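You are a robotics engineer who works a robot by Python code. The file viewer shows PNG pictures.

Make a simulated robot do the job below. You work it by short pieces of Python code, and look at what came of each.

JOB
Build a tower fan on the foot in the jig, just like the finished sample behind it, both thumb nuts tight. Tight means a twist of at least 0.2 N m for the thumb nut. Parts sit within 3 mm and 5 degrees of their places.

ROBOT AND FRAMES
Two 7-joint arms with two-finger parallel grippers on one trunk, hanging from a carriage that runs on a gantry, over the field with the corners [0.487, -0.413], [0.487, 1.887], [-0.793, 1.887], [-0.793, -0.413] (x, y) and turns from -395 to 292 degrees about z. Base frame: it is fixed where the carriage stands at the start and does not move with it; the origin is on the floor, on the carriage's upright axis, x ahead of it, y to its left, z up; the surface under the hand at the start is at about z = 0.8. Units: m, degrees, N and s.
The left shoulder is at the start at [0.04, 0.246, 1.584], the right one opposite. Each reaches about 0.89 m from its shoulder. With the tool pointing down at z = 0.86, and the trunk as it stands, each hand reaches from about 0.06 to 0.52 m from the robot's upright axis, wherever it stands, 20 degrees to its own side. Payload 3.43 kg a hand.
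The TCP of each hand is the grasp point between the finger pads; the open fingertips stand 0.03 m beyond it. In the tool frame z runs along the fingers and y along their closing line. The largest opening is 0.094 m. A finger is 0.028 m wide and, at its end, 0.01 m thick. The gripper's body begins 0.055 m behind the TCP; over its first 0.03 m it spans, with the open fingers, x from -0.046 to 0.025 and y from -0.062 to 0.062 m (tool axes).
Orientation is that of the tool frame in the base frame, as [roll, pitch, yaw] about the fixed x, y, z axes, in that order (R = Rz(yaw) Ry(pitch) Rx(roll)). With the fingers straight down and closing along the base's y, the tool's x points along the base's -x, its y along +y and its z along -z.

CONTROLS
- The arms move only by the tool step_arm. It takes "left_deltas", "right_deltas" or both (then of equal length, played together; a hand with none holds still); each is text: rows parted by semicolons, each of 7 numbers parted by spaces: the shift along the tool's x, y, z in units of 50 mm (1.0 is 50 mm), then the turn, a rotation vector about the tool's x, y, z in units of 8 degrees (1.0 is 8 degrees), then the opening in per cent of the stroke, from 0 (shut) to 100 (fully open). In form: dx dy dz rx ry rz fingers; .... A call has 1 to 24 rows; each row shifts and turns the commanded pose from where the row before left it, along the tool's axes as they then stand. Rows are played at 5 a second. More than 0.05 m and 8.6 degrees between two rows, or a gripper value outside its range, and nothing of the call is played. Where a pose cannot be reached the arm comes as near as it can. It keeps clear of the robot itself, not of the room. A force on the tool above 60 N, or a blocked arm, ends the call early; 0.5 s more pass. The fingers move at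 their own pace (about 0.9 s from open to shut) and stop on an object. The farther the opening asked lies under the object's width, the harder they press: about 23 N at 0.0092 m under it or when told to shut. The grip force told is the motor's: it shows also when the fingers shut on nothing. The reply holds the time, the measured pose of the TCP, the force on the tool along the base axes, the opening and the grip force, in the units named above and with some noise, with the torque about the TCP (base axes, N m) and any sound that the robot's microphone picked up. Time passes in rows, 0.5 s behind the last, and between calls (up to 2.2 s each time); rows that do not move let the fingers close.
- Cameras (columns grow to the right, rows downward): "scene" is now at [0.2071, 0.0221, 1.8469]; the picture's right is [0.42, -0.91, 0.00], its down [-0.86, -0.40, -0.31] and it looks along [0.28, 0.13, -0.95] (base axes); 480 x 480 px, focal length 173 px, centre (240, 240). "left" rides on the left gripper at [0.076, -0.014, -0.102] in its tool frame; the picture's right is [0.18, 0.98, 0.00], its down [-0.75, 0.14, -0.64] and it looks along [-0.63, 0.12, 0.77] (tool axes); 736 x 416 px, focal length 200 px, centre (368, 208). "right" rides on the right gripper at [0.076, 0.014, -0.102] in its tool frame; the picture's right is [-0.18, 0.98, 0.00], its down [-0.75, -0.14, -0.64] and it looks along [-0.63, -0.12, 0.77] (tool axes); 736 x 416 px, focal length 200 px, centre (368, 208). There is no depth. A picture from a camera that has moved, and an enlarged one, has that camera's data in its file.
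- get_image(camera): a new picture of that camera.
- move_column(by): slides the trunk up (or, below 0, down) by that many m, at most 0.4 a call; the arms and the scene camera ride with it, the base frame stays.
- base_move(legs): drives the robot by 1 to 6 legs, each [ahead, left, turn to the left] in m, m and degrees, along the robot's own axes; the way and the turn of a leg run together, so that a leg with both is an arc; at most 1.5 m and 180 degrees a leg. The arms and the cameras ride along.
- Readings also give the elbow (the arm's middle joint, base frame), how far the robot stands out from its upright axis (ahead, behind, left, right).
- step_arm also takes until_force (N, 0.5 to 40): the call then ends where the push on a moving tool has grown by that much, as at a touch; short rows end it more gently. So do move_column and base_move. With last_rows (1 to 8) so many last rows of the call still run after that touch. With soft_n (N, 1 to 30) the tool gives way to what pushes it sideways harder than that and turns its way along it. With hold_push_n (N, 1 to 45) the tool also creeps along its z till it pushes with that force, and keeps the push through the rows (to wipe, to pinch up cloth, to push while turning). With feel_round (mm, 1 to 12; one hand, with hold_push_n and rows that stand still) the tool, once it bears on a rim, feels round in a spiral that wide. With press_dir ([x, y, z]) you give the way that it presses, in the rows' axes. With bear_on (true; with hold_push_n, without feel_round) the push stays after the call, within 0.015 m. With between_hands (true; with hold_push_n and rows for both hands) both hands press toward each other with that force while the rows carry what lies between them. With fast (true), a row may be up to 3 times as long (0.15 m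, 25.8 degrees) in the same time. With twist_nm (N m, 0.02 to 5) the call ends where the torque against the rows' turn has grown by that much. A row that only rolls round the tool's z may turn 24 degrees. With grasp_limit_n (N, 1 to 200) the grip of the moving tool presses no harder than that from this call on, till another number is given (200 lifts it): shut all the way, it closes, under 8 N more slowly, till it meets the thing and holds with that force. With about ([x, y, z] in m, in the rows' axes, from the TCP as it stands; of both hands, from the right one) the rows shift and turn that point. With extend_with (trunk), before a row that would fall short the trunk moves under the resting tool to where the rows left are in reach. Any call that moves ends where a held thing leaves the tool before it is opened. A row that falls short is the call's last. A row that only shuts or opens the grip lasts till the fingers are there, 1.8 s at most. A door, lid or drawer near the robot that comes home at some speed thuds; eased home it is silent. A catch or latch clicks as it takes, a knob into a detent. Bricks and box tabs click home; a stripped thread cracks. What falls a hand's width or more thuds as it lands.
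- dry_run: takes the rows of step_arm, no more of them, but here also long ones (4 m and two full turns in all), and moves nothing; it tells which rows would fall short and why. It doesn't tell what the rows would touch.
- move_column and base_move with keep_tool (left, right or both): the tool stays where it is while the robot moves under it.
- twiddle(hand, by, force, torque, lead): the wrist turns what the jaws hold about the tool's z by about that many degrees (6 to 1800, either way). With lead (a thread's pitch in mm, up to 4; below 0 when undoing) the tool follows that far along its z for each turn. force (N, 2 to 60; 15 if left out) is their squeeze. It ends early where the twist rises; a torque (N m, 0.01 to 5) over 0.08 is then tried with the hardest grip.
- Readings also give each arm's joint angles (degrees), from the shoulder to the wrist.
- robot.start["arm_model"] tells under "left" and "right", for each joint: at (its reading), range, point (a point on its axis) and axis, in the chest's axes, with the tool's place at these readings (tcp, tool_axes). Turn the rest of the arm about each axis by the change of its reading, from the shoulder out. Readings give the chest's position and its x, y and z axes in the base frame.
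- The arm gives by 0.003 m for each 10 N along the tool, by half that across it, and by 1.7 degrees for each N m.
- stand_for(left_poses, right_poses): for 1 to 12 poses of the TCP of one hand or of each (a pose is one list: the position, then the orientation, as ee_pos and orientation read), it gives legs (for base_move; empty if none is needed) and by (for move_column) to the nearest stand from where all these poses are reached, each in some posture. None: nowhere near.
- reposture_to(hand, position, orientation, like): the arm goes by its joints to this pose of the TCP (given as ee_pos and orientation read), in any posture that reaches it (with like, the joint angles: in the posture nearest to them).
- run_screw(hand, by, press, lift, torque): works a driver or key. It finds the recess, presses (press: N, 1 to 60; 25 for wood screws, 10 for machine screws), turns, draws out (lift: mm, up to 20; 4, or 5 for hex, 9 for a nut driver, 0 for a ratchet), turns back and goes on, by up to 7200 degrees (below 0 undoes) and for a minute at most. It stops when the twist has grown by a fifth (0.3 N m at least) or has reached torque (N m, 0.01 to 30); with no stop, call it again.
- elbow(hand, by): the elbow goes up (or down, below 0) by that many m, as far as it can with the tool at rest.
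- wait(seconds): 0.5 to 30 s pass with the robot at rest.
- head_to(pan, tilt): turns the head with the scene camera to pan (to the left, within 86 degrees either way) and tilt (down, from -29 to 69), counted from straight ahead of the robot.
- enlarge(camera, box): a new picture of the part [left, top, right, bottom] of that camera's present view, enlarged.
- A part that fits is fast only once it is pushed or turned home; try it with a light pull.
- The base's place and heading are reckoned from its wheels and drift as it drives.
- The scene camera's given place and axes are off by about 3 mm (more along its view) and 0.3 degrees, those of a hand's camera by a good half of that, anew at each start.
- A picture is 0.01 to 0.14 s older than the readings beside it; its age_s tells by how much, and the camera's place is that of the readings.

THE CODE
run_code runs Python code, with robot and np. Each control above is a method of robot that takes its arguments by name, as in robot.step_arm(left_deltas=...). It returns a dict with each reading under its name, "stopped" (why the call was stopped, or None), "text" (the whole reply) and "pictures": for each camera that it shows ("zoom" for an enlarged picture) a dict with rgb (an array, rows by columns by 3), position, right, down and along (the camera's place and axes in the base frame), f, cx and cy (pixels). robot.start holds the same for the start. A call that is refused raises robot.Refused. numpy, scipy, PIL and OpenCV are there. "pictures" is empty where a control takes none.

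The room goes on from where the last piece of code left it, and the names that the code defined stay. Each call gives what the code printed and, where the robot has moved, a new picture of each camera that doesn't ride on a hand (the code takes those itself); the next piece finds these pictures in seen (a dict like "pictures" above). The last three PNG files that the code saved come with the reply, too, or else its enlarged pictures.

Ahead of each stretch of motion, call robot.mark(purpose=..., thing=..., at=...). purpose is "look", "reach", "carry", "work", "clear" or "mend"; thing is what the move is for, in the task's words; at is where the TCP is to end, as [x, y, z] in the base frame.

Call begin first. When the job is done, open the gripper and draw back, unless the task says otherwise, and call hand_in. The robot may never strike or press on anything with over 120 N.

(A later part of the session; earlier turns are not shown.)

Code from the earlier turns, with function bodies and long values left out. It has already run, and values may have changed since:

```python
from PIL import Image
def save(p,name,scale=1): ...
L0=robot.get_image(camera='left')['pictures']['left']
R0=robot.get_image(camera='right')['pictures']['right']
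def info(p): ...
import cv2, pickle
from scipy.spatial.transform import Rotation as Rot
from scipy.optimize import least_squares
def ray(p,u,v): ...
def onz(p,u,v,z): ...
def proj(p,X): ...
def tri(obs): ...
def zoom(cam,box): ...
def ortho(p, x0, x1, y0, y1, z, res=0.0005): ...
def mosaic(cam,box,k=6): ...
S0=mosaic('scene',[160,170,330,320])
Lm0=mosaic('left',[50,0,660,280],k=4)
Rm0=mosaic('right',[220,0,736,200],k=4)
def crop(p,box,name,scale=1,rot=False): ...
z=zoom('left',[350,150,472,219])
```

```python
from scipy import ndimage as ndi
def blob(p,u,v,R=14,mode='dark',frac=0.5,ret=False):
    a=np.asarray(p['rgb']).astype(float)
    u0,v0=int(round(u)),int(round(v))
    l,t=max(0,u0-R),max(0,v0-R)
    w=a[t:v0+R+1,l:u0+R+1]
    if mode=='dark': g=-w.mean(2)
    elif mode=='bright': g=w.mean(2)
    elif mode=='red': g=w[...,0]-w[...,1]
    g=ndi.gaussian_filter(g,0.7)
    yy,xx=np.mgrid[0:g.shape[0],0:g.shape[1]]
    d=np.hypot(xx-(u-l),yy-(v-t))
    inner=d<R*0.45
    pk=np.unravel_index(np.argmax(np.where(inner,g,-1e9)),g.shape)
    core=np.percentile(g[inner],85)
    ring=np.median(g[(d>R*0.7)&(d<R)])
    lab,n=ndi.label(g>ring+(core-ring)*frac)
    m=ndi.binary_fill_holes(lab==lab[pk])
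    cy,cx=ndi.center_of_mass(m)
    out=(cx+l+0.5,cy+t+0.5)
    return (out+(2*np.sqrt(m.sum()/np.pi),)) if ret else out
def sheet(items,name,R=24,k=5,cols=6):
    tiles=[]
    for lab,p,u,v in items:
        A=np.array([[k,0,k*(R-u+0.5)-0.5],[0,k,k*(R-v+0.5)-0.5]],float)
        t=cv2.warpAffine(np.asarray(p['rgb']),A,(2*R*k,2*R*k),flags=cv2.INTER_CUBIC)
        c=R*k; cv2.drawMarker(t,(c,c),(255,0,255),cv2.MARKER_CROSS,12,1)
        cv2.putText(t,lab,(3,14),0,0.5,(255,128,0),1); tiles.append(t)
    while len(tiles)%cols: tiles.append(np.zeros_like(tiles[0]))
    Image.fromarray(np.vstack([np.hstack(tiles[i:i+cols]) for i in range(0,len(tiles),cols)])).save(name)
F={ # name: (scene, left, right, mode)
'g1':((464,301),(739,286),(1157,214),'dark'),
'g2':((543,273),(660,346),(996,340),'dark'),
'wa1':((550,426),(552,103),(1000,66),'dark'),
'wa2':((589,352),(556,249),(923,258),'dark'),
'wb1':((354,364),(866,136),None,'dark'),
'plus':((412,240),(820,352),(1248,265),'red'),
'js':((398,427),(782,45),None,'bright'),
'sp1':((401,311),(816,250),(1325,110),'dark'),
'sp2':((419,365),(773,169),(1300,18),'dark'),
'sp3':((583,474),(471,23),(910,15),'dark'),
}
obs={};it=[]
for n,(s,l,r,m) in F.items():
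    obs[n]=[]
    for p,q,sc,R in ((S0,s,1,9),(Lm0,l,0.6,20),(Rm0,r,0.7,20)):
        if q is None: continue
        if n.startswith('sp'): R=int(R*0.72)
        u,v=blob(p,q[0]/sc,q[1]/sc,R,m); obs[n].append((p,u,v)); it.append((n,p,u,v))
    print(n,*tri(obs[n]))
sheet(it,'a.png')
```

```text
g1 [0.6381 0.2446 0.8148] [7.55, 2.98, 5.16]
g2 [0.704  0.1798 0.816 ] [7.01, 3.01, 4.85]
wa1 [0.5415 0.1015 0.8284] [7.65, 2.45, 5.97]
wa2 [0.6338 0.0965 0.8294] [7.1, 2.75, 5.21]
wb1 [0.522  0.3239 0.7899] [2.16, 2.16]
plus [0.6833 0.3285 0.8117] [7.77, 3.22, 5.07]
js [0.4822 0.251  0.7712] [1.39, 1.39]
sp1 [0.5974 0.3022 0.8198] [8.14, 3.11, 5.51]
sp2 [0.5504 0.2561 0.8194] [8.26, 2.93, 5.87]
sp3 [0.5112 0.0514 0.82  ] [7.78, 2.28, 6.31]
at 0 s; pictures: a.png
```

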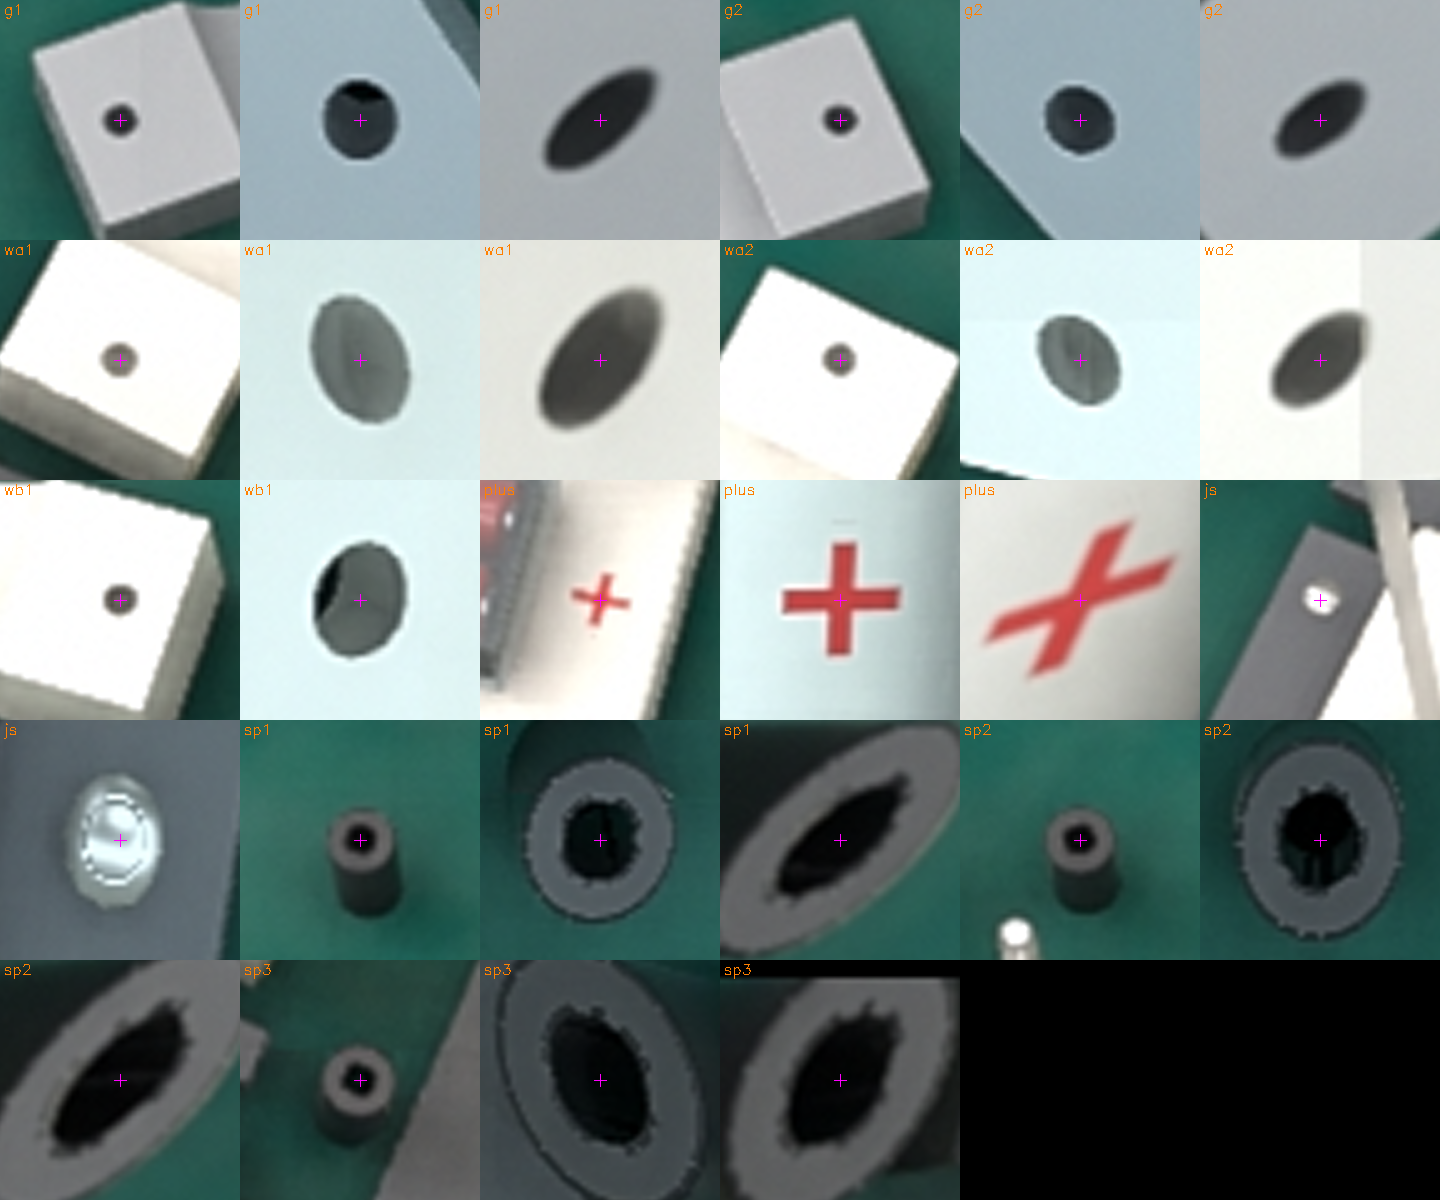

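```python
S0['cam']='scene';Lm0['cam']='left';Rm0['cam']='right';L0['cam']='left';R0['cam']='right'
CAL={'scene':np.zeros(6),'left':np.zeros(6),'right':np.zeros(6)}
def cor(p,cal=None):
    th=(cal or CAL)[p['cam']]
    Rm=np.stack([p['right'],p['down'],p['along']],1).astype(float)
    U,_,Vt=np.linalg.svd(Rm);Rm=U@Vt
    R2=Rm@Rot.from_rotvec(th[3:]).as_matrix()
    q=dict(p);q['position']=np.array(p['position'])+Rm@th[:3];q['right'],q['down'],q['along']=R2.T
    return q
PRI={'scene':np.r_[.003,.003,.005,np.radians([.3,.3,.3])],'left':np.r_[[.0017]*3,np.radians([.17]*3)],'right':np.r_[[.0017]*3,np.radians([.17]*3)]}
def BA(obs,extra=None,sig=0.0003,verbose=True):
    names=list(obs);cams=list(CAL)
    X0=[]
    for n in names:
        o=obs[n]
        X0.append(tri([(cor(p),u,v) for p,u,v in o])[0] if len(o)>1 else onz(cor(o[0][0]),o[0][1],o[0][2],0.82))
    x0=np.r_[np.concatenate([CAL[c] for c in cams]),np.ravel(X0)]
    def unpack(x): return {c:x[6*i:6*i+6] for i,c in enumerate(cams)},{n:x[18+3*i:21+3*i] for i,n in enumerate(names)}
    def f(x):
        cal,P=unpack(x);r=[cal[c]/PRI[c] for c in cams];cache={}
        for n in names:
            for p,u,v in obs[n]:
                if id(p) not in cache: cache[id(p)]=cor(p,cal)
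                o,d=ray(cache[id(p)],u,v);e=P[n]-o;e=e-d*(e@d);r.append(e/sig)
        if extra: r.append(np.array(extra(P,cal)))
        return np.concatenate(r)
    s=least_squares(f,x0,x_scale=0.001)
    cal,P=unpack(s.x);C=np.linalg.pinv(s.jac.T@s.jac);sd=np.sqrt(np.diag(C))
    if verbose:
        for i,c in enumerate(cams): print(c,np.round(cal[c][:3]*1000,2),np.round(np.degrees(cal[c][3:]),2),'sd',np.round(sd[6*i:6*i+3]*1000,2),np.round(np.degrees(sd[6*i+3:6*i+6]),2))
        for i,n in enumerate(names):
            print(n,P[n],np.round(sd[18+3*i:21+3*i]*1000,1),tri([(cor(p,cal),u,v) for p,u,v in obs[n]])[1] if len(obs[n])>1 else '')
    return cal,P
def ex(P,cal): return [(P['g1'][2]-P['g2'][2])/1e-4,(P['wa1'][2]-P['wa2'][2])/1e-4,(P['wa1'][2]-P['wb1'][2])/1e-4,(P['sp1'][2]-P['sp2'][2])/1e-4,(P['sp1'][2]-P['sp3'][2])/1e-4]
cal,P=BA(obs,ex)
CAL.update(cal)
print(np.linalg.norm(P['g1']-P['g2']),np.linalg.norm(P['wa1']-P['wa2']))
```

```text
scene [-1.97 -2.83  7.17] [ 0.48 -0.14  0.5 ] sd [2.49 2.4  3.23] [0.14 0.14 0.12]
left [0.46 0.6  0.26] [-0.08  0.14 -0.12] sd [1.55 1.39 1.35] [0.14 0.14 0.12]
right [-1.83 -0.53 -0.85] [ 0.1   0.12 -0.01] sd [1.53 1.41 1.35] [0.14 0.12 0.11]
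g1 [0.6408 0.2485 0.8155] [1.7 1.9 2.8] [0.12, 0.06, 0.07]
g2 [0.7072 0.1839 0.8155] [1.9 1.7 2.8] [0.08, 0.09, 0.11]
wa1 [0.5437 0.1054 0.8297] [1.5 1.5 2.6] [0.02, 0.0, 0.02]
wa2 [0.6362 0.1004 0.8297] [1.7 1.5 2.6] [0.1, 0.07, 0.05]
wb1 [0.5214 0.3198 0.8297] [1.6 2.1 2.6] [0.06, 0.06]
plus [0.6866 0.3328 0.8116] [2.  2.3 3. ] [0.17, 0.18, 0.04]
js [0.4847 0.2525 0.8039] [1.5 1.9 3. ] [0.04, 0.04]
sp1 [0.5999 0.3058 0.8213] [1.7 2.1 2.7] [0.03, 0.04, 0.01]
sp2 [0.5528 0.2596 0.8213] [1.6 1.9 2.7] [0.07, 0.06, 0.03]
sp3 [0.5134 0.0553 0.8213] [1.5 1.4 2.7] [0.06, 0.04, 0.03]
0.09267281456928342 0.09268819862553541
at 0 s; pictures: none, as the robot has not moved
```

```python
def gridcrop(p,box,name,k=4,step=20,rot=False,pts=None,lines=None):
    l,t,r,b=box
    a=np.asarray(p['rgb'])[t:b,l:r]
    a=cv2.resize(a,None,fx=k,fy=k,interpolation=cv2.INTER_CUBIC).copy()
    if pts is not None:
        for q in pts: cv2.drawMarker(a,(int(round((q[0]-l)*k-0.5)),int(round((q[1]-t)*k-0.5))),(255,0,255),cv2.MARKER_CROSS,9,1)
    if lines is not None:
        for L in lines:
            cv2.polylines(a,[np.round(((np.array(L)-[l,t])*k-0.5)*16).astype('int32')],False,(255,0,255),1,cv2.LINE_AA,4)
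    if rot: a=a[::-1,::-1].copy()
    Image.fromarray(a).save(name)
gridcrop(S0,(320,360,600,640),'a.png',k=4)
gridcrop(Lm0,(1310,490,1630,1010),'b.png',k=3)
gridcrop(S0,(720,540,860,680),'c.png',k=7)
```

```text
at 0 s; pictures: a.png, b.png, c.png
```

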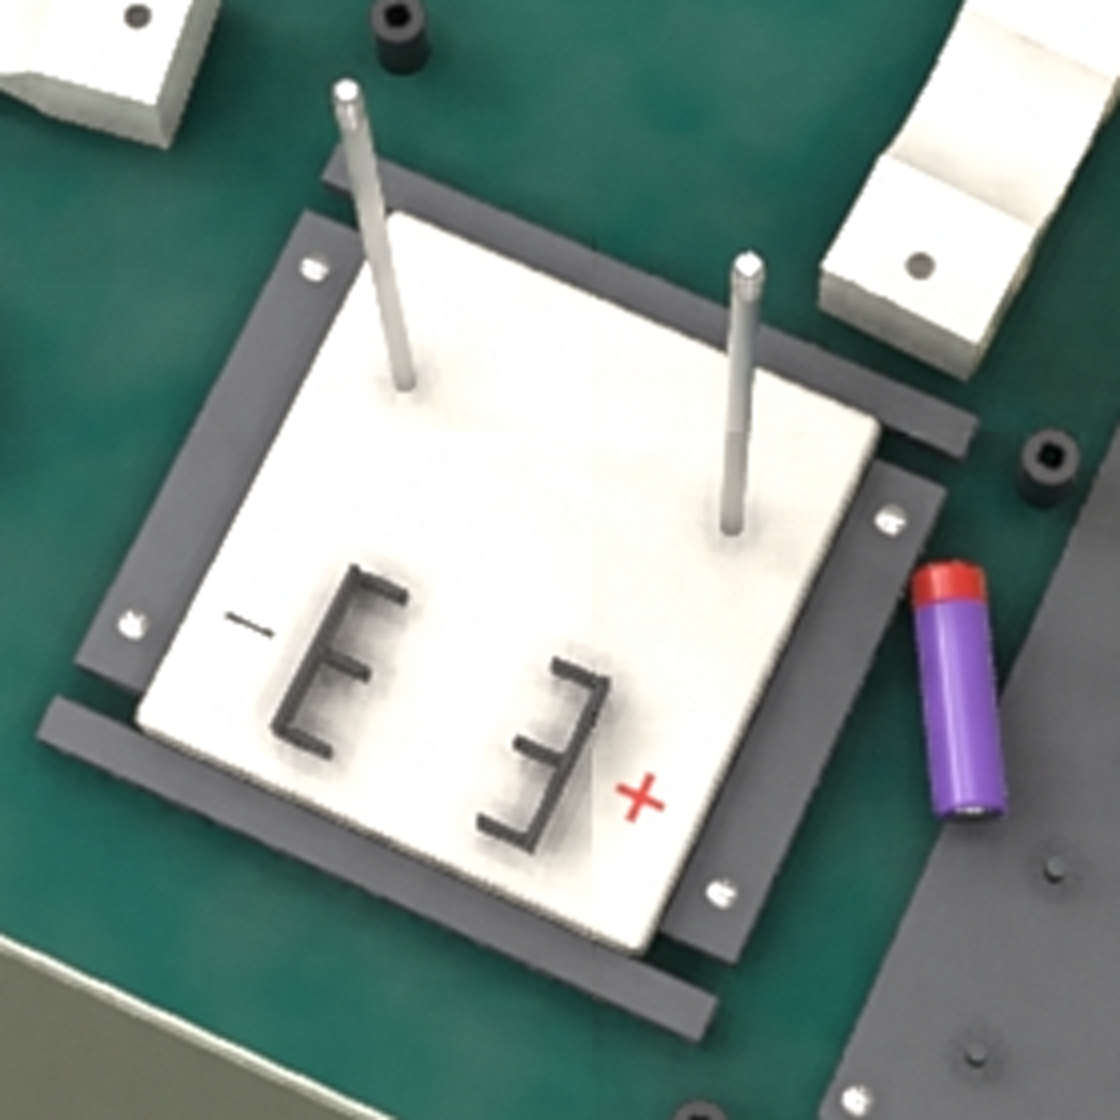

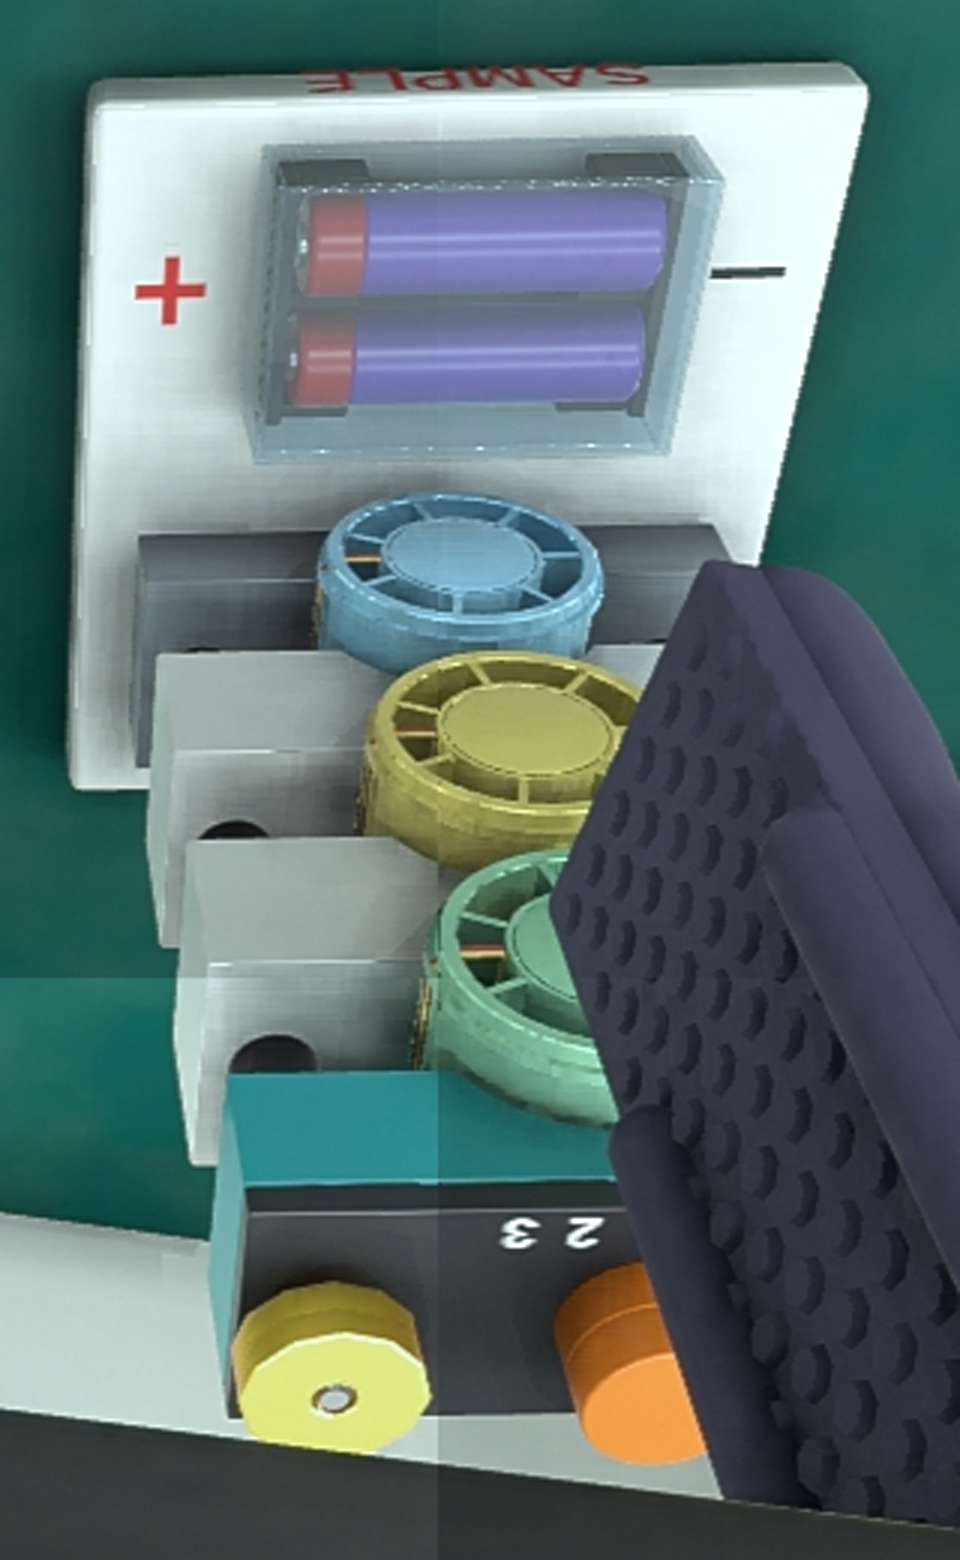

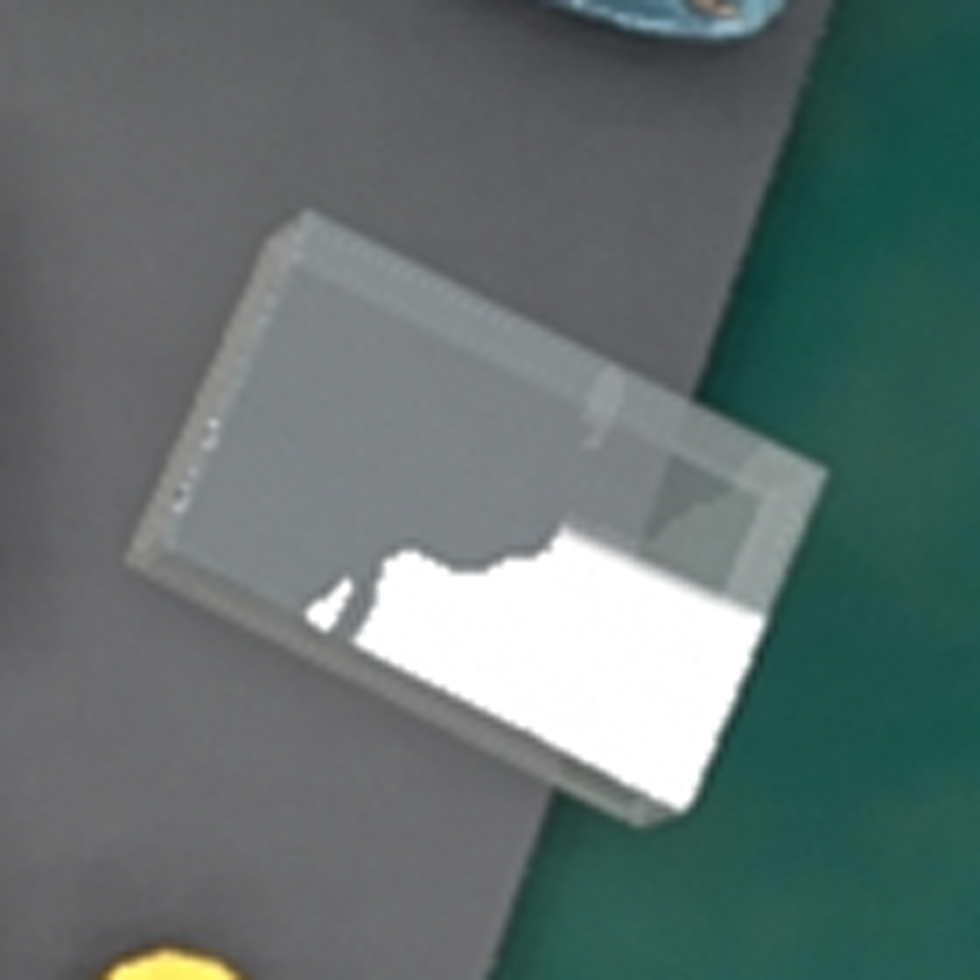

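```python
Sc=cor(S0);Lc=cor(Lm0);Rc=cor(Rm0)
def A_(x,y): return (320+x/4,360+y/4)
def B_(x,y): return (1310+x/3,490+y/3)
def onplane(p,u,v,P0,n):
    o,d=ray(p,u,v);n=np.asarray(n,float); return o+d*((np.asarray(P0)-o)@n)/(d@n)
def onvert(p,u,v,xy):
    o,d=ray(p,u,v);t=((np.asarray(xy[:2])-o[:2])@d[:2])/(d[:2]@d[:2]);X=o+d*t;return X,np.linalg.norm(X[:2]-xy[:2])
zf=0.8116
for b,t in (((404,382),(346,93)),((732,526),(749,266))):
    X=onz(Sc,*A_(*b),zf);print('rod',X,onvert(Sc,*A_(*t),X))
for n,q in dict(c1=(393,207),c2=(884,423),c3=(641,955),c4=(133,722),plus=(640,797),minus=(249,625)).items(): print(n,onz(Sc,*A_(*q),zf))
for n,q in dict(h1=(353,565),h2=(610,680),h3=(533,851),h4=(274,731),h5=(405,595),h6=(553,662),h7=(368,672),h8=(515,742)).items(): print(n,onz(Sc,*A_(*q),zf+0.012))
print('sample')
fc=[onz(Lc,*B_(*q),zf) for q in ((97,110),(868,97),(72,790))]
pl=onz(Lc,*B_(170,291),zf);mi=onz(Lc,*B_(748,272),zf)
ey=(mi-pl)/np.linalg.norm(mi-pl);ex_=np.cross(ey,[0,0,1]);print(np.degrees(np.arctan2(ex_[1],ex_[0])))
g1=onz(Lc,*B_(139,536),zf);g2=onz(Lc,*B_(713,525),zf);print('grey front bottom',g1,g2,np.linalg.norm(g1-g2))
ey=(g2-g1)/np.linalg.norm(g2-g1);ex_=np.cross(ey,[0,0,1]);print(np.degrees(np.arctan2(ex_[1],ex_[0])))
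O=(g1+g2)/2
def loc(X): X=np.asarray(X)-O; return np.array([X@ex_,X@ey,X[2]])*1000
for X in fc+[pl,mi]: print(loc(X))
for n,q in dict(gtop=(148,586),w1b=(158,655),w1t=(171,752),w2b=(188,841),w2t=(207,963),tb=(229,1076),tt=(247,1186),pt=(246,1214)).items(): print(n,loc(onplane(Lc,*B_(*q),O,ex_)))
for n,q,h in (('w1back',(161,947),0.066),('w2back',(192,1166),0.117),('pback',(228,1416),0.166),('nut',(334,1399),0.178)): print(n,loc(onz(Lc,*B_(*q),zf+h)))
for n,q in dict(blue=(461,555),yel=(526,729)).items(): print(n,loc(onplane(Lc,*B_(*q),O,ey)))
for n,q in dict(cb1=(262,146),cb2=(697,136)).items(): print(n,loc(onz(Lc,*B_(*q),zf)))
for n,q in dict(ct1=(272,187),ct2=(723,179),ct3=(672,453),ct4=(254,463)).items(): print(n,loc(onz(Lc,*B_(*q),zf+0.022)))
```

```text
rod [0.4648 0.2159 0.8116] (array([0.465 , 0.2157, 1.0227]), np.float64(0.00021987489061313514))
rod [0.4652 0.1228 0.8116] (array([0.4652, 0.1226, 1.0229]), np.float64(0.00017127341277176056))
c1 [0.5069 0.2394 0.8116]
c2 [0.5065 0.0984 0.8116]
c3 [0.3559 0.0982 0.8116]
c4 [0.3557 0.2392 0.8116]
plus [0.3917 0.1149 0.8116]
minus [0.3903 0.2237 0.8116]
h1 [0.4131 0.2045 0.8236]
h2 [0.4133 0.1331 0.8236]
h3 [0.3663 0.1323 0.8236]
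h4 [0.3666 0.2037 0.8236]
h5 [0.4116 0.1892 0.8236]
h6 [0.4115 0.148  0.8236]
h7 [0.3899 0.189  0.8236]
h8 [0.3891 0.148  0.8236]
sample
12.68072090609702
grey front bottom [0.7381 0.34   0.8116] [0.714  0.4542 0.8116] 0.11670386923669249
11.941811163328433
[-86.25   -69.9749  -0.    ]
[-85.613   69.1362  -0.    ]
[ 62.2829 -70.2319  -0.    ]
[-51.8774 -54.8801  -0.    ]
[-53.2857  54.316   -0.    ]
gtop [ -0.     -58.2295  20.3447]
w1b [ -0.     -58.5291  46.3668]
w1t [ -0.     -59.0983  79.4488]
w2b [ -0.     -58.7084 106.7393]
w2t [ -0.     -58.915  140.0761]
tb [ -0.     -58.4241 167.4506]
tt [ -0.     -58.4819 191.3485]
pt [  0.     -59.2807 197.0326]
w1back [ 54.8836 -56.8133  66.    ]
w2back [ 66.2709 -55.0072 117.    ]
pback [ 79.2371 -52.8358 166.    ]
nut [ 61.4416 -38.0846 178.    ]
blue [-11.4671  -0.      30.9423]
yel [-11.4042  -0.      91.5066]
cb1 [-79.0932 -39.57    -0.    ]
cb2 [-79.2295  39.6348  -0.    ]
ct1 [-79.8597 -40.5283  22.    ]
ct2 [-79.5953  38.4136  22.    ]
ct3 [-27.3353  39.368   22.    ]
ct4 [-26.9571 -39.5925  22.    ]
at 0 s; pictures: none, as the robot has not moved
```

```python
def camtool(side):
    s=-1 if side=='left' else 1
    pos=np.array([0.076,0.014*s,-0.102]);al=-pos/np.linalg.norm(pos)
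    return pos,al
# exact camera-in-tool from start pictures (tool axes nearly ideal)
for p,sd in ((L0,'left'),(R0,'right')):
    Rt=Rot.from_euler('xyz',robot.start[sd+'_orientation'],degrees=True).as_matrix()
    print(sd,Rt.T@(p['position']-np.array(robot.start[sd+'_ee_pos'])),Rt.T@p['right'],Rt.T@p['down'],Rt.T@p['along'])
Rt=np.diag([-1,1,-1.]);T=np.array(L0['position'])-Rt@np.array([0.076,-0.014,-0.102])
def planeview(p,O,a,b,ra,rb,res):
    A,B=np.meshgrid(np.arange(ra[0],ra[1],res),np.arange(rb[0],rb[1],res))
    uv=proj(p,O+A[...,None]*a+B[...,None]*b).astype('float32')
    return cv2.remap(np.asarray(p['rgb']),uv[...,0]-0.5,uv[...,1]-0.5,cv2.INTER_CUBIC)
ims=[]
for s in (1,-1):
    im=planeview(Lm0,T+Rt[:,1]*0.047*s,Rt[:,0],Rt[:,2],(-0.03,0.03),(-0.04,0.04),0.0001).copy()
    for k in range(0,800,100): cv2.line(im,(0,k),(600,k),(255,255,0),1)
    for k in range(0,600,100): cv2.line(im,(k,0),(k,800),(255,255,0),1)
    ims.append(im)
Image.fromarray(np.hstack(ims)).save('a.png')
z=zoom('scene',[305,195,385,275]);save(z,'b.png',2)
z=zoom('scene',[185,145,265,225]);save(z,'c.png',2)
```

```text
left [ 0.0772 -0.0148 -0.1024] [ 0.1832  0.9831 -0.0015] [-0.7531  0.1394 -0.643 ] [-0.6318  0.1188  0.7659]
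right [ 0.0753  0.0143 -0.103 ] [-0.1836  0.983   0.0019] [-0.7543 -0.1396 -0.6416] [-0.6304 -0.1192  0.7671]
at 0 s; pictures: a.png, b.png, c.png
```

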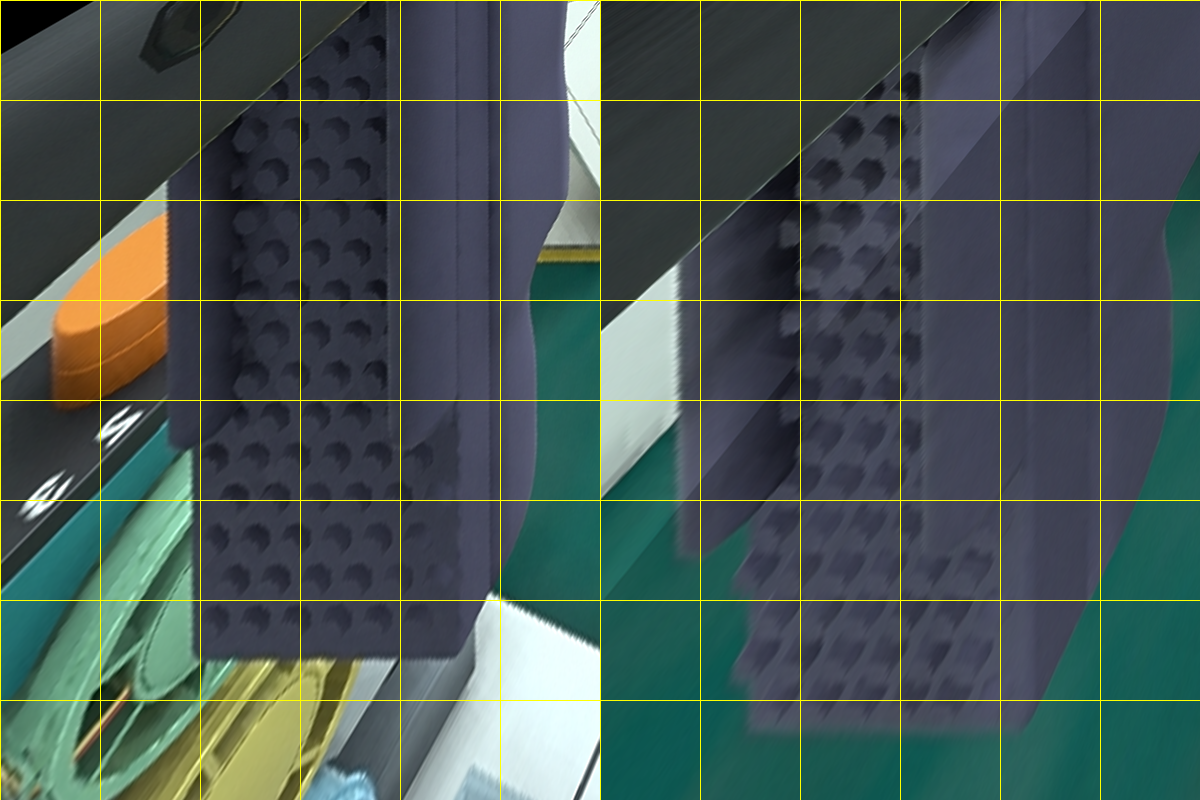

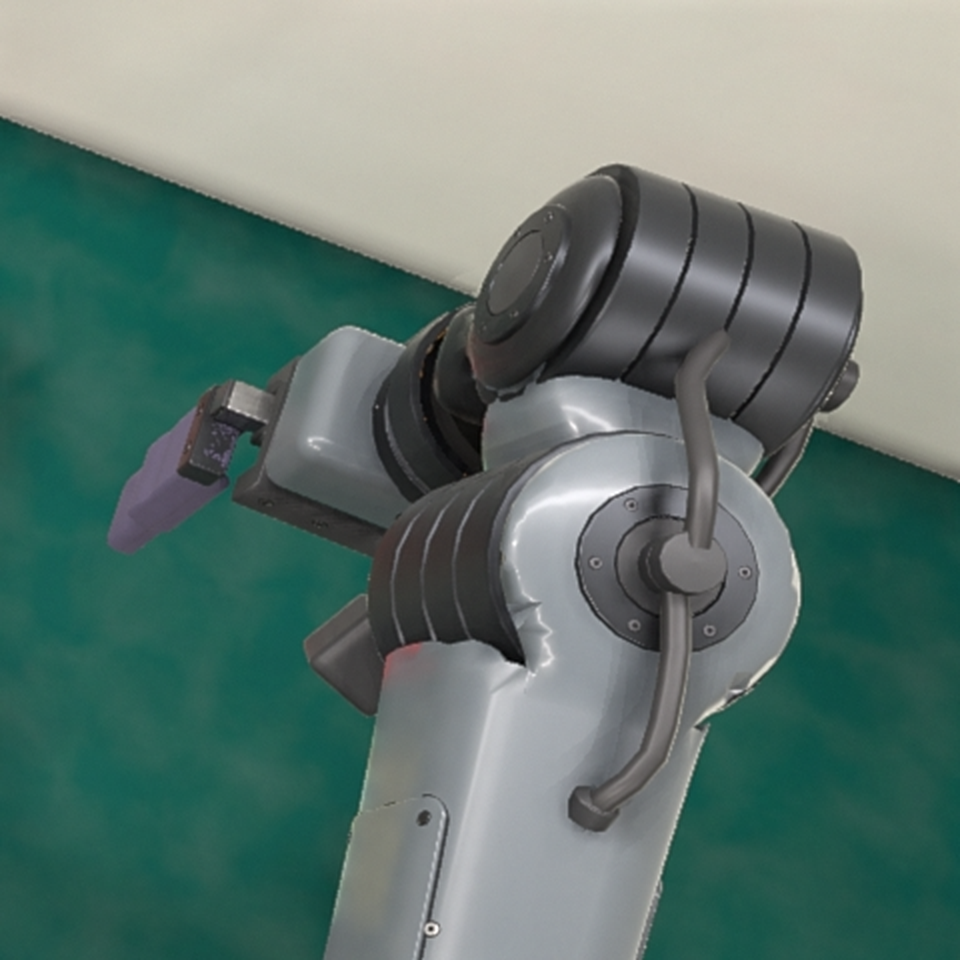

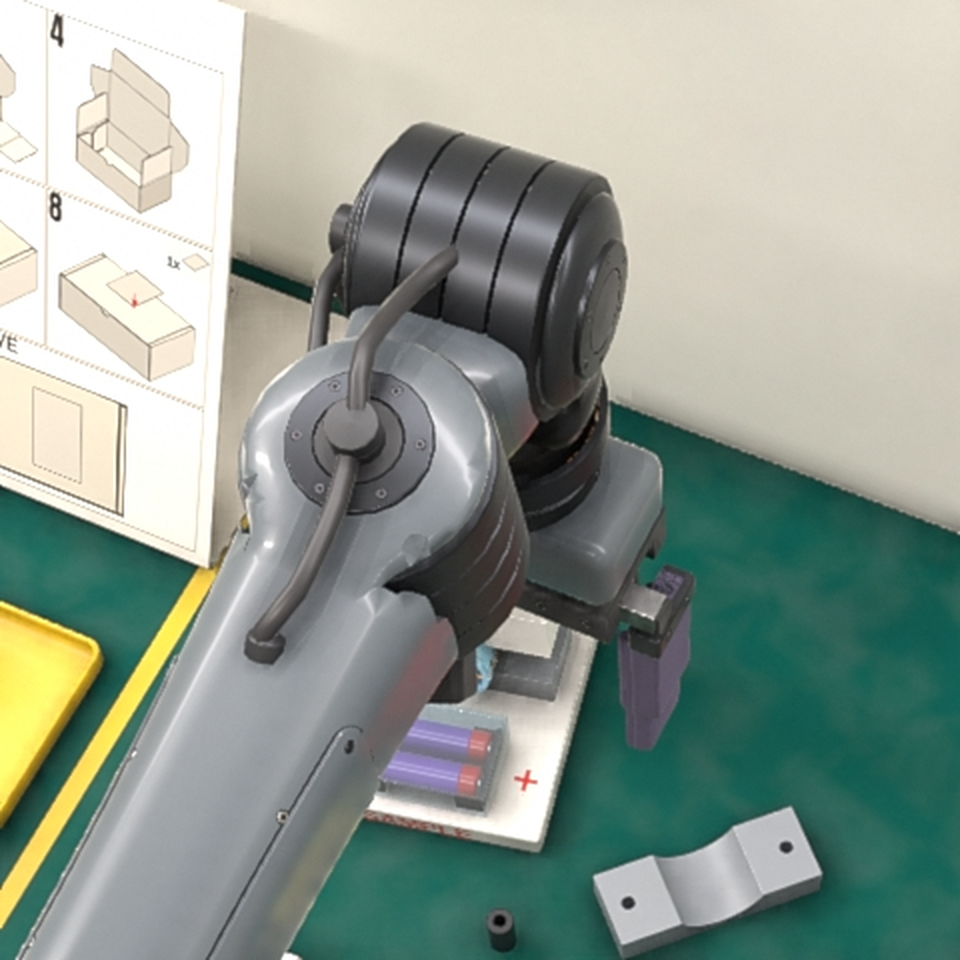

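```python
AM=robot.start['arm_model']
def fk(side,q,allp=False):
    m=AM[side];Rr=np.eye(3);t=np.zeros(3);pts=[]
    for i in range(7):
        a=np.array(m['axis'][i]);a=a/np.linalg.norm(a);p=np.array(m['point'][i])
        pts.append(Rr@p+t)
        Ri=Rot.from_rotvec(a*np.radians(q[i]-m['at'][i])).as_matrix()
        t=Rr@(p-Ri@p)+t;Rr=Rr@Ri
    P_=Rr@np.array(m['tcp'])+t;Rt=Rr@np.array(m['tool_axes']).T
    return (P_,Rt,np.array(pts)) if allp else (P_,Rt)
def ik(side,P_,Rt,chest,q0=None,w=0.02):
    m=AM[side];rg=np.array(m['range']);mid=rg.mean(1);half=(rg[:,1]-rg[:,0])/2
    q0=np.array(m['at']) if q0 is None else np.clip(q0,rg[:,0]+.01,rg[:,1]-.01)
    def f(q):
        p,Rr=fk(side,q);return np.r_[(p+chest-P_)*100,Rot.from_matrix(Rr@Rt.T).as_rotvec()*20,w*((q-mid)/half)**3*3]
    s=least_squares(f,q0,bounds=(rg[:,0],rg[:,1]),x_scale=30)
    e=f(s.x);return s.x,np.linalg.norm(e[:3])*10,np.degrees(np.linalg.norm(e[3:6])/20)
def RT(az,t=0):
    a,t=np.radians([az,t]);o=np.array([np.cos(a),np.sin(a),0]);Z=np.array([0,0,1.])
    z=-np.sin(t)*o-np.cos(t)*Z;x=np.cos(t)*o-np.sin(t)*Z
    return np.stack([x,np.cross(z,x),z],1)
zt=0.7965
for n,q,h in (('sp4',(495,643),.026),('sp5',(630,660),.030),('sp6',(793,722),.026),('nut1',(692,663),.014),('nut2',(745,690),.014),('knob',(776,773),.016),('c1a',(557,500),.009),('c1b',(562,563),.009),('c2a',(700,556),.013),('c2b',(705,620),.013),('teal',(290,445),.024),('fy',(657,430),.04),('fg',(736,464),.04),('fb',(816,498),.04),('cov',(790,612),.026)):
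    print(n,onz(Sc,*q,zt+h))
print('wb2',onz(Lc,*blob(Lm0,996/.6,144/.6,20),0.8297),'panel',onz(Lc,*blob(Lm0,1204/.6,54/.6,22),zt+.006))
def tcp_for(G,Rt,g=(0,0,0.02)): return np.array(G)-Rt@np.array(g)
POS={'left':[('grey',(0.641,0.2485,0.81),136,35),('rodLhi',(0.465,0.216,1.06),90,35),('rodLlo',(0.465,0.216,0.825),90,35),('wB',(0.508,0.412,0.815),98,35),('sp1',(0.6,0.306,0.812),130,35),('sp4',(0.325,0.065,0.812),180,35),('teal',(0.4,0.38,0.81),130,0),('panel',(0.39,0.52,0.81),130,0),('top',(0.465,0.17,1.06),90,0),('nut',(0.465,0.216,1.03),180,0)],
'right':[('cell1',(0.45,0.05,0.81),115,10),('cell2',(0.46,-0.1,0.81),115,10),('hold',(0.39,0.168,0.825),180,12),('cover',(0.47,-0.19,0.81),180,12),('fb',(0.57,-0.18,0.83),180,35),('fy',(0.57,0.0,0.83),180,35),('fanlo',(0.452,0.17,0.843),180,35),('fanhi',(0.452,0.17,1.0),180,35),('rodRhi',(0.465,0.123,1.06),270,35),('rodRlo',(0.465,0.123,0.845),270,35),('sp6',(0.38,-0.23,0.812),230,35),('sp5',(0.365,-0.065,0.812),230,35),('wA',(0.62,0.10,0.82),177,0),('top',(0.465,0.17,1.06),270,0),('knob',(0.33,-0.23,0.81),180,0),('nut',(0.465,0.123,1.03),180,0)]}
for chest in ([0,0,1.45],[0.0,0.15,1.42],[0.08,0.15,1.48]):
    print('chest',chest)
    for sd in POS:
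        for n,G,az,t in POS[sd]:
            Rt=RT(az,t);q,e,ea=ik(sd,tcp_for(G,Rt),Rt,np.array(chest));print(' ',sd,n,np.round(q).astype(int),round(e,1),round(ea,1))
```

```text
sp4 [0.3215 0.0667 0.8225]
sp5 [ 0.3604 -0.0576  0.8265]
sp6 [ 0.372  -0.2189  0.8225]
nut1 [ 0.3852 -0.1146  0.8105]
nut2 [ 0.3827 -0.1701  0.8105]
knob [ 0.3233 -0.222   0.8125]
c1a [0.4815 0.0692 0.8055]
c1b [0.4237 0.0388 0.8055]
c2a [ 0.4872 -0.0844  0.8095]
c2b [ 0.4295 -0.1116  0.8095]
teal [0.4165 0.3421 0.8205]
fy [0.5833 0.0044 0.8365]
fg [ 0.5828 -0.0811  0.8365]
fb [ 0.5827 -0.1656  0.8365]
cov [ 0.4685 -0.1823  0.8225]
wb2 [0.5084 0.4118 0.8297] panel [0.4353 0.5383 0.8025]
chest [0, 0, 1.45]
  left grey [ 41   0  52  18  -5 -45 -84] 0.0 0.0
  left rodLhi [  15  -23   28  105   10 -115 -120] 18.1 8.0
  left rodLlo [ 22  -3  44  49 -64 -79 -66] 0.0 0.0
  left wB [  41   19   58   10    0  -73 -132] 2.1 0.5
  left sp1 [ 34   6  44  27 -27 -53 -69] 0.0 0.0
  left sp4 [ -2  20 -69  90  45 -48  31] 0.0 0.0
  left teal [  1  13  15  75 -49 -74 -18] 0.0 0.0
  left panel [  7  20  29  60 -46 -70 -37] 0.0 0.0
  left top [  10   -2  -10  108    0 -115  -80] 6.4 2.9
  left nut [  10    6  -12  105   18 -115   -5] 0.0 0.0
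  right cell1 [ 25 -13 -47  44  -3 -74 115] 0.0 0.0
  right cell2 [ 14   2 -35  67   2 -78  97] 0.0 0.0
  right hold [ 26 -16 -66  47 -17 -66  83] 0.0 0.0
  right cover [ 16  23 -37  74 -40 -57  73] 0.0 0.0
  right fb [ 23  24 -54  70  -5 -43  61] 0.0 0.0
  right fy [ 34   4 -72  53   0 -49  73] 0.0 0.0
  right fanlo [ 32 -15 -88  46   7 -60  82] 0.0 0.0
  right fanhi [ 36  -6 -79  79   0 -85  79] 0.0 0.0
  right rodRhi [  23  -23  -30   79   84 -110 -135] 13.6 2.8
  right rodRlo [ 46   0 -81  44 -42  -3  25] 0.0 0.0
  right sp6 [  7  50 -54  89 -20 -12  34] 0.0 0.0
  right sp5 [  7  33 -58  91 -14 -30  29] 0.0 0.0
  right wA [ 46 -23 -22  11  -2 -50  36] 62.0 11.9
  right top [  31  -23  -47   69   24 -106  -63] 9.2 2.2
  right knob [-10  12  -6  91 -48 -75  55] 0.0 0.0
  right nut [  27  -19  -43   72   21 -105   25] 0.0 0.0
chest [0.0, 0.15, 1.42]
  left grey [ 47  12 -70  34 -29  -4  44] 0.0 0.0
  left rodLhi [  10  -23    1  107   27 -115 -111] 6.2 3.1
  left rodLlo [ 44  28 -79  67 -45   2  23] 0.0 0.0
  left wB [ 27   2  46  44 -61 -77 -64] 0.0 0.0
  left sp1 [ 40  24 -62  50 -35  -6  36] 0.0 0.0
  left sp4 [ 20   3 -98  76  48 -69  52] 0.0 0.0
  left teal [ -1   4   1  87 -44 -84  -7] 0.0 0.0
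  left panel [ -1   5  23  84 -46 -83 -27] 0.0 0.0
  left top [  17   -9  -27  100    0 -115  -62] 10.2 4.3
  left nut [  14   -6  -22  101    0 -115   23] 3.9 1.7
  right cell1 [ 11   3 -36  75  12 -84  88] 0.0 0.0
  right cell2 [  5  10 -14  81  -8 -82  86] 0.0 0.0
  right hold [ 15   8 -53  82 -31 -76  84] 0.0 0.0
  right cover [  6  24  -6  78 -49 -59  54] 0.0 0.0
  right fb [ 15  36 -36  75 -18 -35  58] 0.0 0.0
  right fy [ 24  24 -55  75  -6 -49  62] 0.0 0.0
  right fanlo [ 21  11 -75  82  27 -65  51] 0.0 0.0
  right fanhi [ 29  17 -70 107   4 -89  67] 0.0 0.0
  right rodRhi [  11  -23   -4  104   31 -115 -110] 1.3 0.7
  right rodRlo [ 46  26 -80  70 -46  -1  27] 0.0 0.0
  right sp6 [ 25 -15  91  79 -56 -91 -79] 0.0 0.0
  right sp5 [  6  54 -55  98 -19 -16  37] 0.0 0.0
  right wA [ 50 -15 -12  10   0 -59  22] 14.4 3.2
  right top [  20  -12  -30   95    0 -115  -58] 7.7 3.1
  right knob [ -9   0  30  93 -48 -84  18] 0.0 0.0
  right nut [  17   -8  -26   97    0 -115   27] 2.1 0.8
chest [0.08, 0.15, 1.48]
  left grey [ 33  17 -62  46 -23 -11  36] 0.0 0.0
  left rodLhi [  -3  -16   -8  113   47 -115 -127] 0.0 0.0
  left rodLlo [ 30  29 -71  70 -41  -5  13] 0.0 0.0
  left wB [ 16   1  44  47 -63 -69 -66] 0.0 0.0
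  left sp1 [ 26  26 -56  57 -28  -9  29] 0.0 0.0
  left sp4 [  4  -2 -94  63  57 -53  43] 0.0 0.0
  left teal [ 25  41 -72  85 -51 -41  62] 0.0 0.0
  left panel [ 20  55 -67  84 -45 -29  49] 0.0 0.0
  left top [   9    0  -39  108   13 -115  -63] 0.0 0.0
  left nut [   5    5  -36  109   20 -111   17] 0.0 0.0
  right cell1 [  2   6 -41  76  15 -76  91] 0.0 0.0
  right cell2 [ -5  14 -19  83  -4 -73  90] 0.0 0.0
  right hold [ 11  12 -67  82 -10 -70  76] 0.0 0.0
  right cover [  6  43 -38  81 -37 -40  75] 0.0 0.0
  right fb [  7  40 -44  77  -6 -30  59] 0.0 0.0
  right fy [ 14  24 -58  76   9 -45  55] 0.0 0.0
  right fanlo [ 13   9 -81  77  40 -57  45] 0.0 0.0
  right fanhi [ 35  21 -92 109   3 -88  89] 0.0 0.0
  right rodRhi [  -2  -16  -15  111   53 -112 -126] 0.0 0.0
  right rodRlo [ 31  27 -72  73 -42  -9  18] 0.0 0.0
  right sp6 [ 16 -12  95  72 -61 -83 -82] 0.0 0.0
  right sp5 [ -1  52 -63  93  -5 -12  31] 0.0 0.0
  right wA [ 39 -13 -20  18  -5 -59  31] 0.0 0.0
  right top [  13   -2  -46  103   20 -114  -63] 0.0 0.0
  right knob [  3  58 -53  91 -41 -33  93] 0.0 0.0
  right nut [   8    2  -41  105   20 -111   21] 0.0 0.0
at 0 s; pictures: none, as the robot has not moved
```

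```python
import time
RG=np.array(AM['left']['range'])
def ikbest(sd,P_,Rt,chest):
    best=None
    for q0 in ([20,30,-60,80,0,-50,30],[30,50,-90,100,-20,-60,60]):
        q,e,ea=ik(sd,P_,Rt,chest,np.array(q0,float))
        mg=np.min(np.minimum(q-RG[:,0],RG[:,1]-q))-e*3
        if best is None or mg>best[0]: best=(mg,q)
    return best
t0=time.time()
for chest in ([0.08,0.15,1.48],[0.12,0.13,1.48],[0.12,0.13,1.53],[0.16,0.13,1.50],[0.16,0.13,1.55]):
    print('chest',chest);s=''
    for sd in POS:
        for n,G,az,t in POS[sd]:
            Rt=RT(az,t);mg,q=ikbest(sd,tcp_for(G,Rt),Rt,np.array(chest));s+=f'{sd[0]}{n}:{mg:.0f} '
            if chest==[0.12,0.13,1.53]: print('   ',sd,n,np.round(q).astype(int))
    print(s)
print(time.time()-t0)
```

```text
chest [0.08, 0.15, 1.48]
lgrey:40 lrodLhi:31 lrodLlo:43 lwB:43 lsp1:49 lsp4:21 lteal:33 lpanel:39 ltop:21 lnut:4 rcell1:29 rcell2:37 rhold:35 rcover:47 rfb:63 rfy:47 rfanlo:32 rfanhi:27 rrodRhi:33 rrodRlo:42 rsp6:64 rsp5:51 rwA:10 rtop:21 rknob:43 rnut:4 
chest [0.12, 0.13, 1.48]
lgrey:46 lrodLhi:24 lrodLlo:44 lwB:44 lsp1:55 lsp4:21 lteal:36 lpanel:43 ltop:21 lnut:3 rcell1:30 rcell2:37 rhold:34 rcover:52 rfb:60 rfy:47 rfanlo:30 rfanhi:23 rrodRhi:27 rrodRlo:44 rsp6:58 rsp5:48 rwA:17 rtop:20 rknob:47 rnut:4 
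chest [0.12, 0.13, 1.53]
    left grey [ 29  15 -64  40 -18  -4  32]
    left rodLhi [ 44  51 -79 113 -47 -11  43]
    left rodLlo [ 22  28 -67  64 -38  -4   4]
    left wB [ 28  37 -72  46 -39  20   2]
    left sp1 [ 22  25 -56  50 -24  -3  23]
    left sp4 [ -1  -4 -91  53  53 -43  49]
    left teal [ 10  38 -58  80 -40 -44  42]
    left panel [  9  51 -59  77 -37 -28  37]
    left top [  83   12 -118  106  -63  -14   92]
    left nut [  -3    9  -37  110   23 -103   15]
    right cell1 [  2   5 -46  68  13 -69  99]
    right cell2 [ -6  14 -26  76   1 -65  92]
    right hold [  9   7 -74  72   2 -64  72]
    right cover [  3  40 -44  76 -25 -37  70]
    right fb [  5  36 -50  71   3 -26  57]
    right fy [ 12  20 -63  68  16 -39  54]
    right fanlo [ 10   4 -85  64  41 -51  51]
    right fanhi [  38   16 -105  102   13  -86   92]
    right rodRhi [ 47  39 -82 110 -47 -18  49]
    right rodRlo [ 23  22 -68  66 -38 -11   8]
    right sp6 [ -2  55 -62  73  -4  12  30]
    right sp5 [ -4  45 -65  84   1  -8  26]
    right wA [ 37 -16 -20  10   0 -49  28]
    right top [  82   -1 -116   95  -65  -10   95]
    right knob [ -3  52 -53  86 -32 -34  85]
    right nut [   3    3  -46  103   21 -103   25]
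lgrey:38 lrodLhi:31 lrodLlo:46 lwB:44 lsp1:48 lsp4:19 lteal:44 lpanel:47 ltop:21 lnut:12 rcell1:28 rcell2:37 rhold:30 rcover:59 rfb:59 rfy:43 rfanlo:27 rfanhi:29 rrodRhi:34 rrodRlo:45 rsp6:64 rsp5:60 rwA:-14 rtop:19 rknob:52 rnut:12 
chest [0.16, 0.13, 1.5]
lgrey:47 lrodLhi:21 lrodLlo:47 lwB:47 lsp1:56 lsp4:19 lteal:43 lpanel:49 ltop:21 lnut:7 rcell1:31 rcell2:39 rhold:33 rcover:55 rfb:60 rfy:48 rfanlo:28 rfanhi:22 rrodRhi:24 rrodRlo:47 rsp6:61 rsp5:50 rwA:21 rtop:19 rknob:48 rnut:7 
chest [0.16, 0.13, 1.55]
lgrey:40 lrodLhi:28 lrodLlo:48 lwB:46 lsp1:49 lsp4:16 lteal:51 lpanel:53 ltop:20 lnut:15 rcell1:28 rcell2:38 rhold:30 rcover:64 rfb:60 rfy:43 rfanlo:25 rfanhi:28 rrodRhi:31 rrodRlo:45 rsp6:61 rsp5:60 rwA:8 rtop:18 rknob:60 rnut:15 
100.264652967453
at 0 s; pictures: none, as the robot has not moved
```

```python
robot.mark(purpose='reach',thing='stand at the jig with the fan parts',at=[0.583,-0.224,1.139])
r=robot.base_move(legs=[[0.15,0.13,0]],keep_tool='both');print(r['text'])
r=robot.move_column(by=-0.05,keep_tool='both');print(r['text'])
S1=mosaic('scene',[130,180,350,380]);S1['cam']='scene';save(S1,'a.png');print(info(S1))
Lm1=mosaic('left',[50,0,660,280],k=4);Lm1['cam']='left';Rm1=mosaic('right',[220,0,736,200],k=4);Rm1['cam']='right'
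print(info(Lm1),info(Rm1))
last=r
```

```text
time_s: 0.8
left_ee_pos: [0.5899, 0.258, 1.1489]
left_orientation: [-179.9, -0.1, -180.0]
left_ft_force: [-0.7, -0.4, 0.6]
left_moment: [0.01, -0.01, 0.01]
left_opening: 0.0939
left_grasp_force: 0.1
left_joint angles: [27.8, 0.7, -0.3, 73.4, 3.7, -101.2, -3.7]
left_elbow: [0.2261, 0.2514, 1.2961]
right_ee_pos: [0.5819, -0.2238, 1.1401]
right_orientation: [-180.0, 0.0, -180.0]
right_ft_force: [-0.2, 0.2, -0.7]
right_moment: [0.01, 0.02, 0.0]
right_opening: 0.0937
right_grasp_force: 0.1
right_joint angles: [26.5, -0.9, -2.1, 74.0, 0.8, -100.5, 1.5]
right_elbow: [0.2216, -0.2394, 1.2971]
trunk travel left (down, up): [-0.737, 0.044]
robot x, y, heading: [0.0027, 0.0015, 0.1]
stands out: [0.632, 0.094, 0.317, 0.304]
chest position: [0.0038, 0.0039, 1.5843]
chest axes: [[1.0, 0.0, -0.0002], [0.0, 1.0, -0.0002], [0.0002, 0.0002, 1.0]]
head pan, tilt: [25.1, 71.7]
cut short: leg 1
time_s: 1.3
left_ee_pos: [0.59, 0.2582, 1.149]
left_orientation: [-179.9, -0.1, -180.0]
left_ft_force: [-1.1, -0.7, -0.2]
left_moment: [0.03, -0.02, 0.01]
left_opening: 0.0939
left_grasp_force: 0.3
left_joint angles: [27.8, 0.7, -0.3, 73.4, 3.7, -101.2, -3.7]
left_elbow: [0.2261, 0.2514, 1.2961]
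left hand out of reach, approached as far as the arm can: row 1
right_ee_pos: [0.5822, -0.2236, 1.1402]
right_orientation: [-180.0, 0.0, -180.0]
right_ft_force: [0.1, -0.1, -1.2]
right_moment: [0.01, 0.0, -0.02]
right_opening: 0.0937
right_grasp_force: 0.0
right_joint angles: [26.5, -0.9, -2.1, 74.0, 0.8, -100.5, 1.5]
right_elbow: [0.2216, -0.2394, 1.2971]
trunk travel left (down, up): [-0.737, 0.044]
robot x, y, heading: [0.0027, 0.0015, 0.1]
stands out: [0.632, 0.094, 0.317, 0.304]
chest position: [0.0039, 0.004, 1.5843]
chest axes: [[1.0, 0.0, 0.0], [0.0, 1.0, 0.0], [0.0, 0.0, 1.0]]
head pan, tilt: [25.1, 71.7]
{'position': [0.21, 0.0251, 1.8469], 'right': [0.4246, -0.9054, 0.0], 'down': [-0.8598, -0.4032, -0.3132], 'along': [0.2836, 0.133, -0.9497], 'f': 1036.8000000000002, 'cx': 660.0, 'cy': 360.0, 'age_s': 0.049, 'cam': 'scene'}
{'position': [0.5127, 0.2444, 1.2507], 'right': [-0.1834, 0.983, -0.0006], 'down': [0.753, 0.1409, 0.6428], 'along': [0.632, 0.1174, -0.7661], 'f': 799.6, 'cx': 1272.0, 'cy': 832.0, 'age_s': 0.028, 'cam': 'left'} {'position': [0.507, -0.209, 1.2424], 'right': [0.1836, 0.983, -0.0019], 'down': [0.7542, -0.1397, 0.6417], 'along': [0.6305, -0.1192, -0.7671], 'f': 799.6, 'cx': 592.0, 'cy': 832.0, 'age_s': 0.022, 'cam': 'right'}
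at 1 s; pictures: scene, a.png
```

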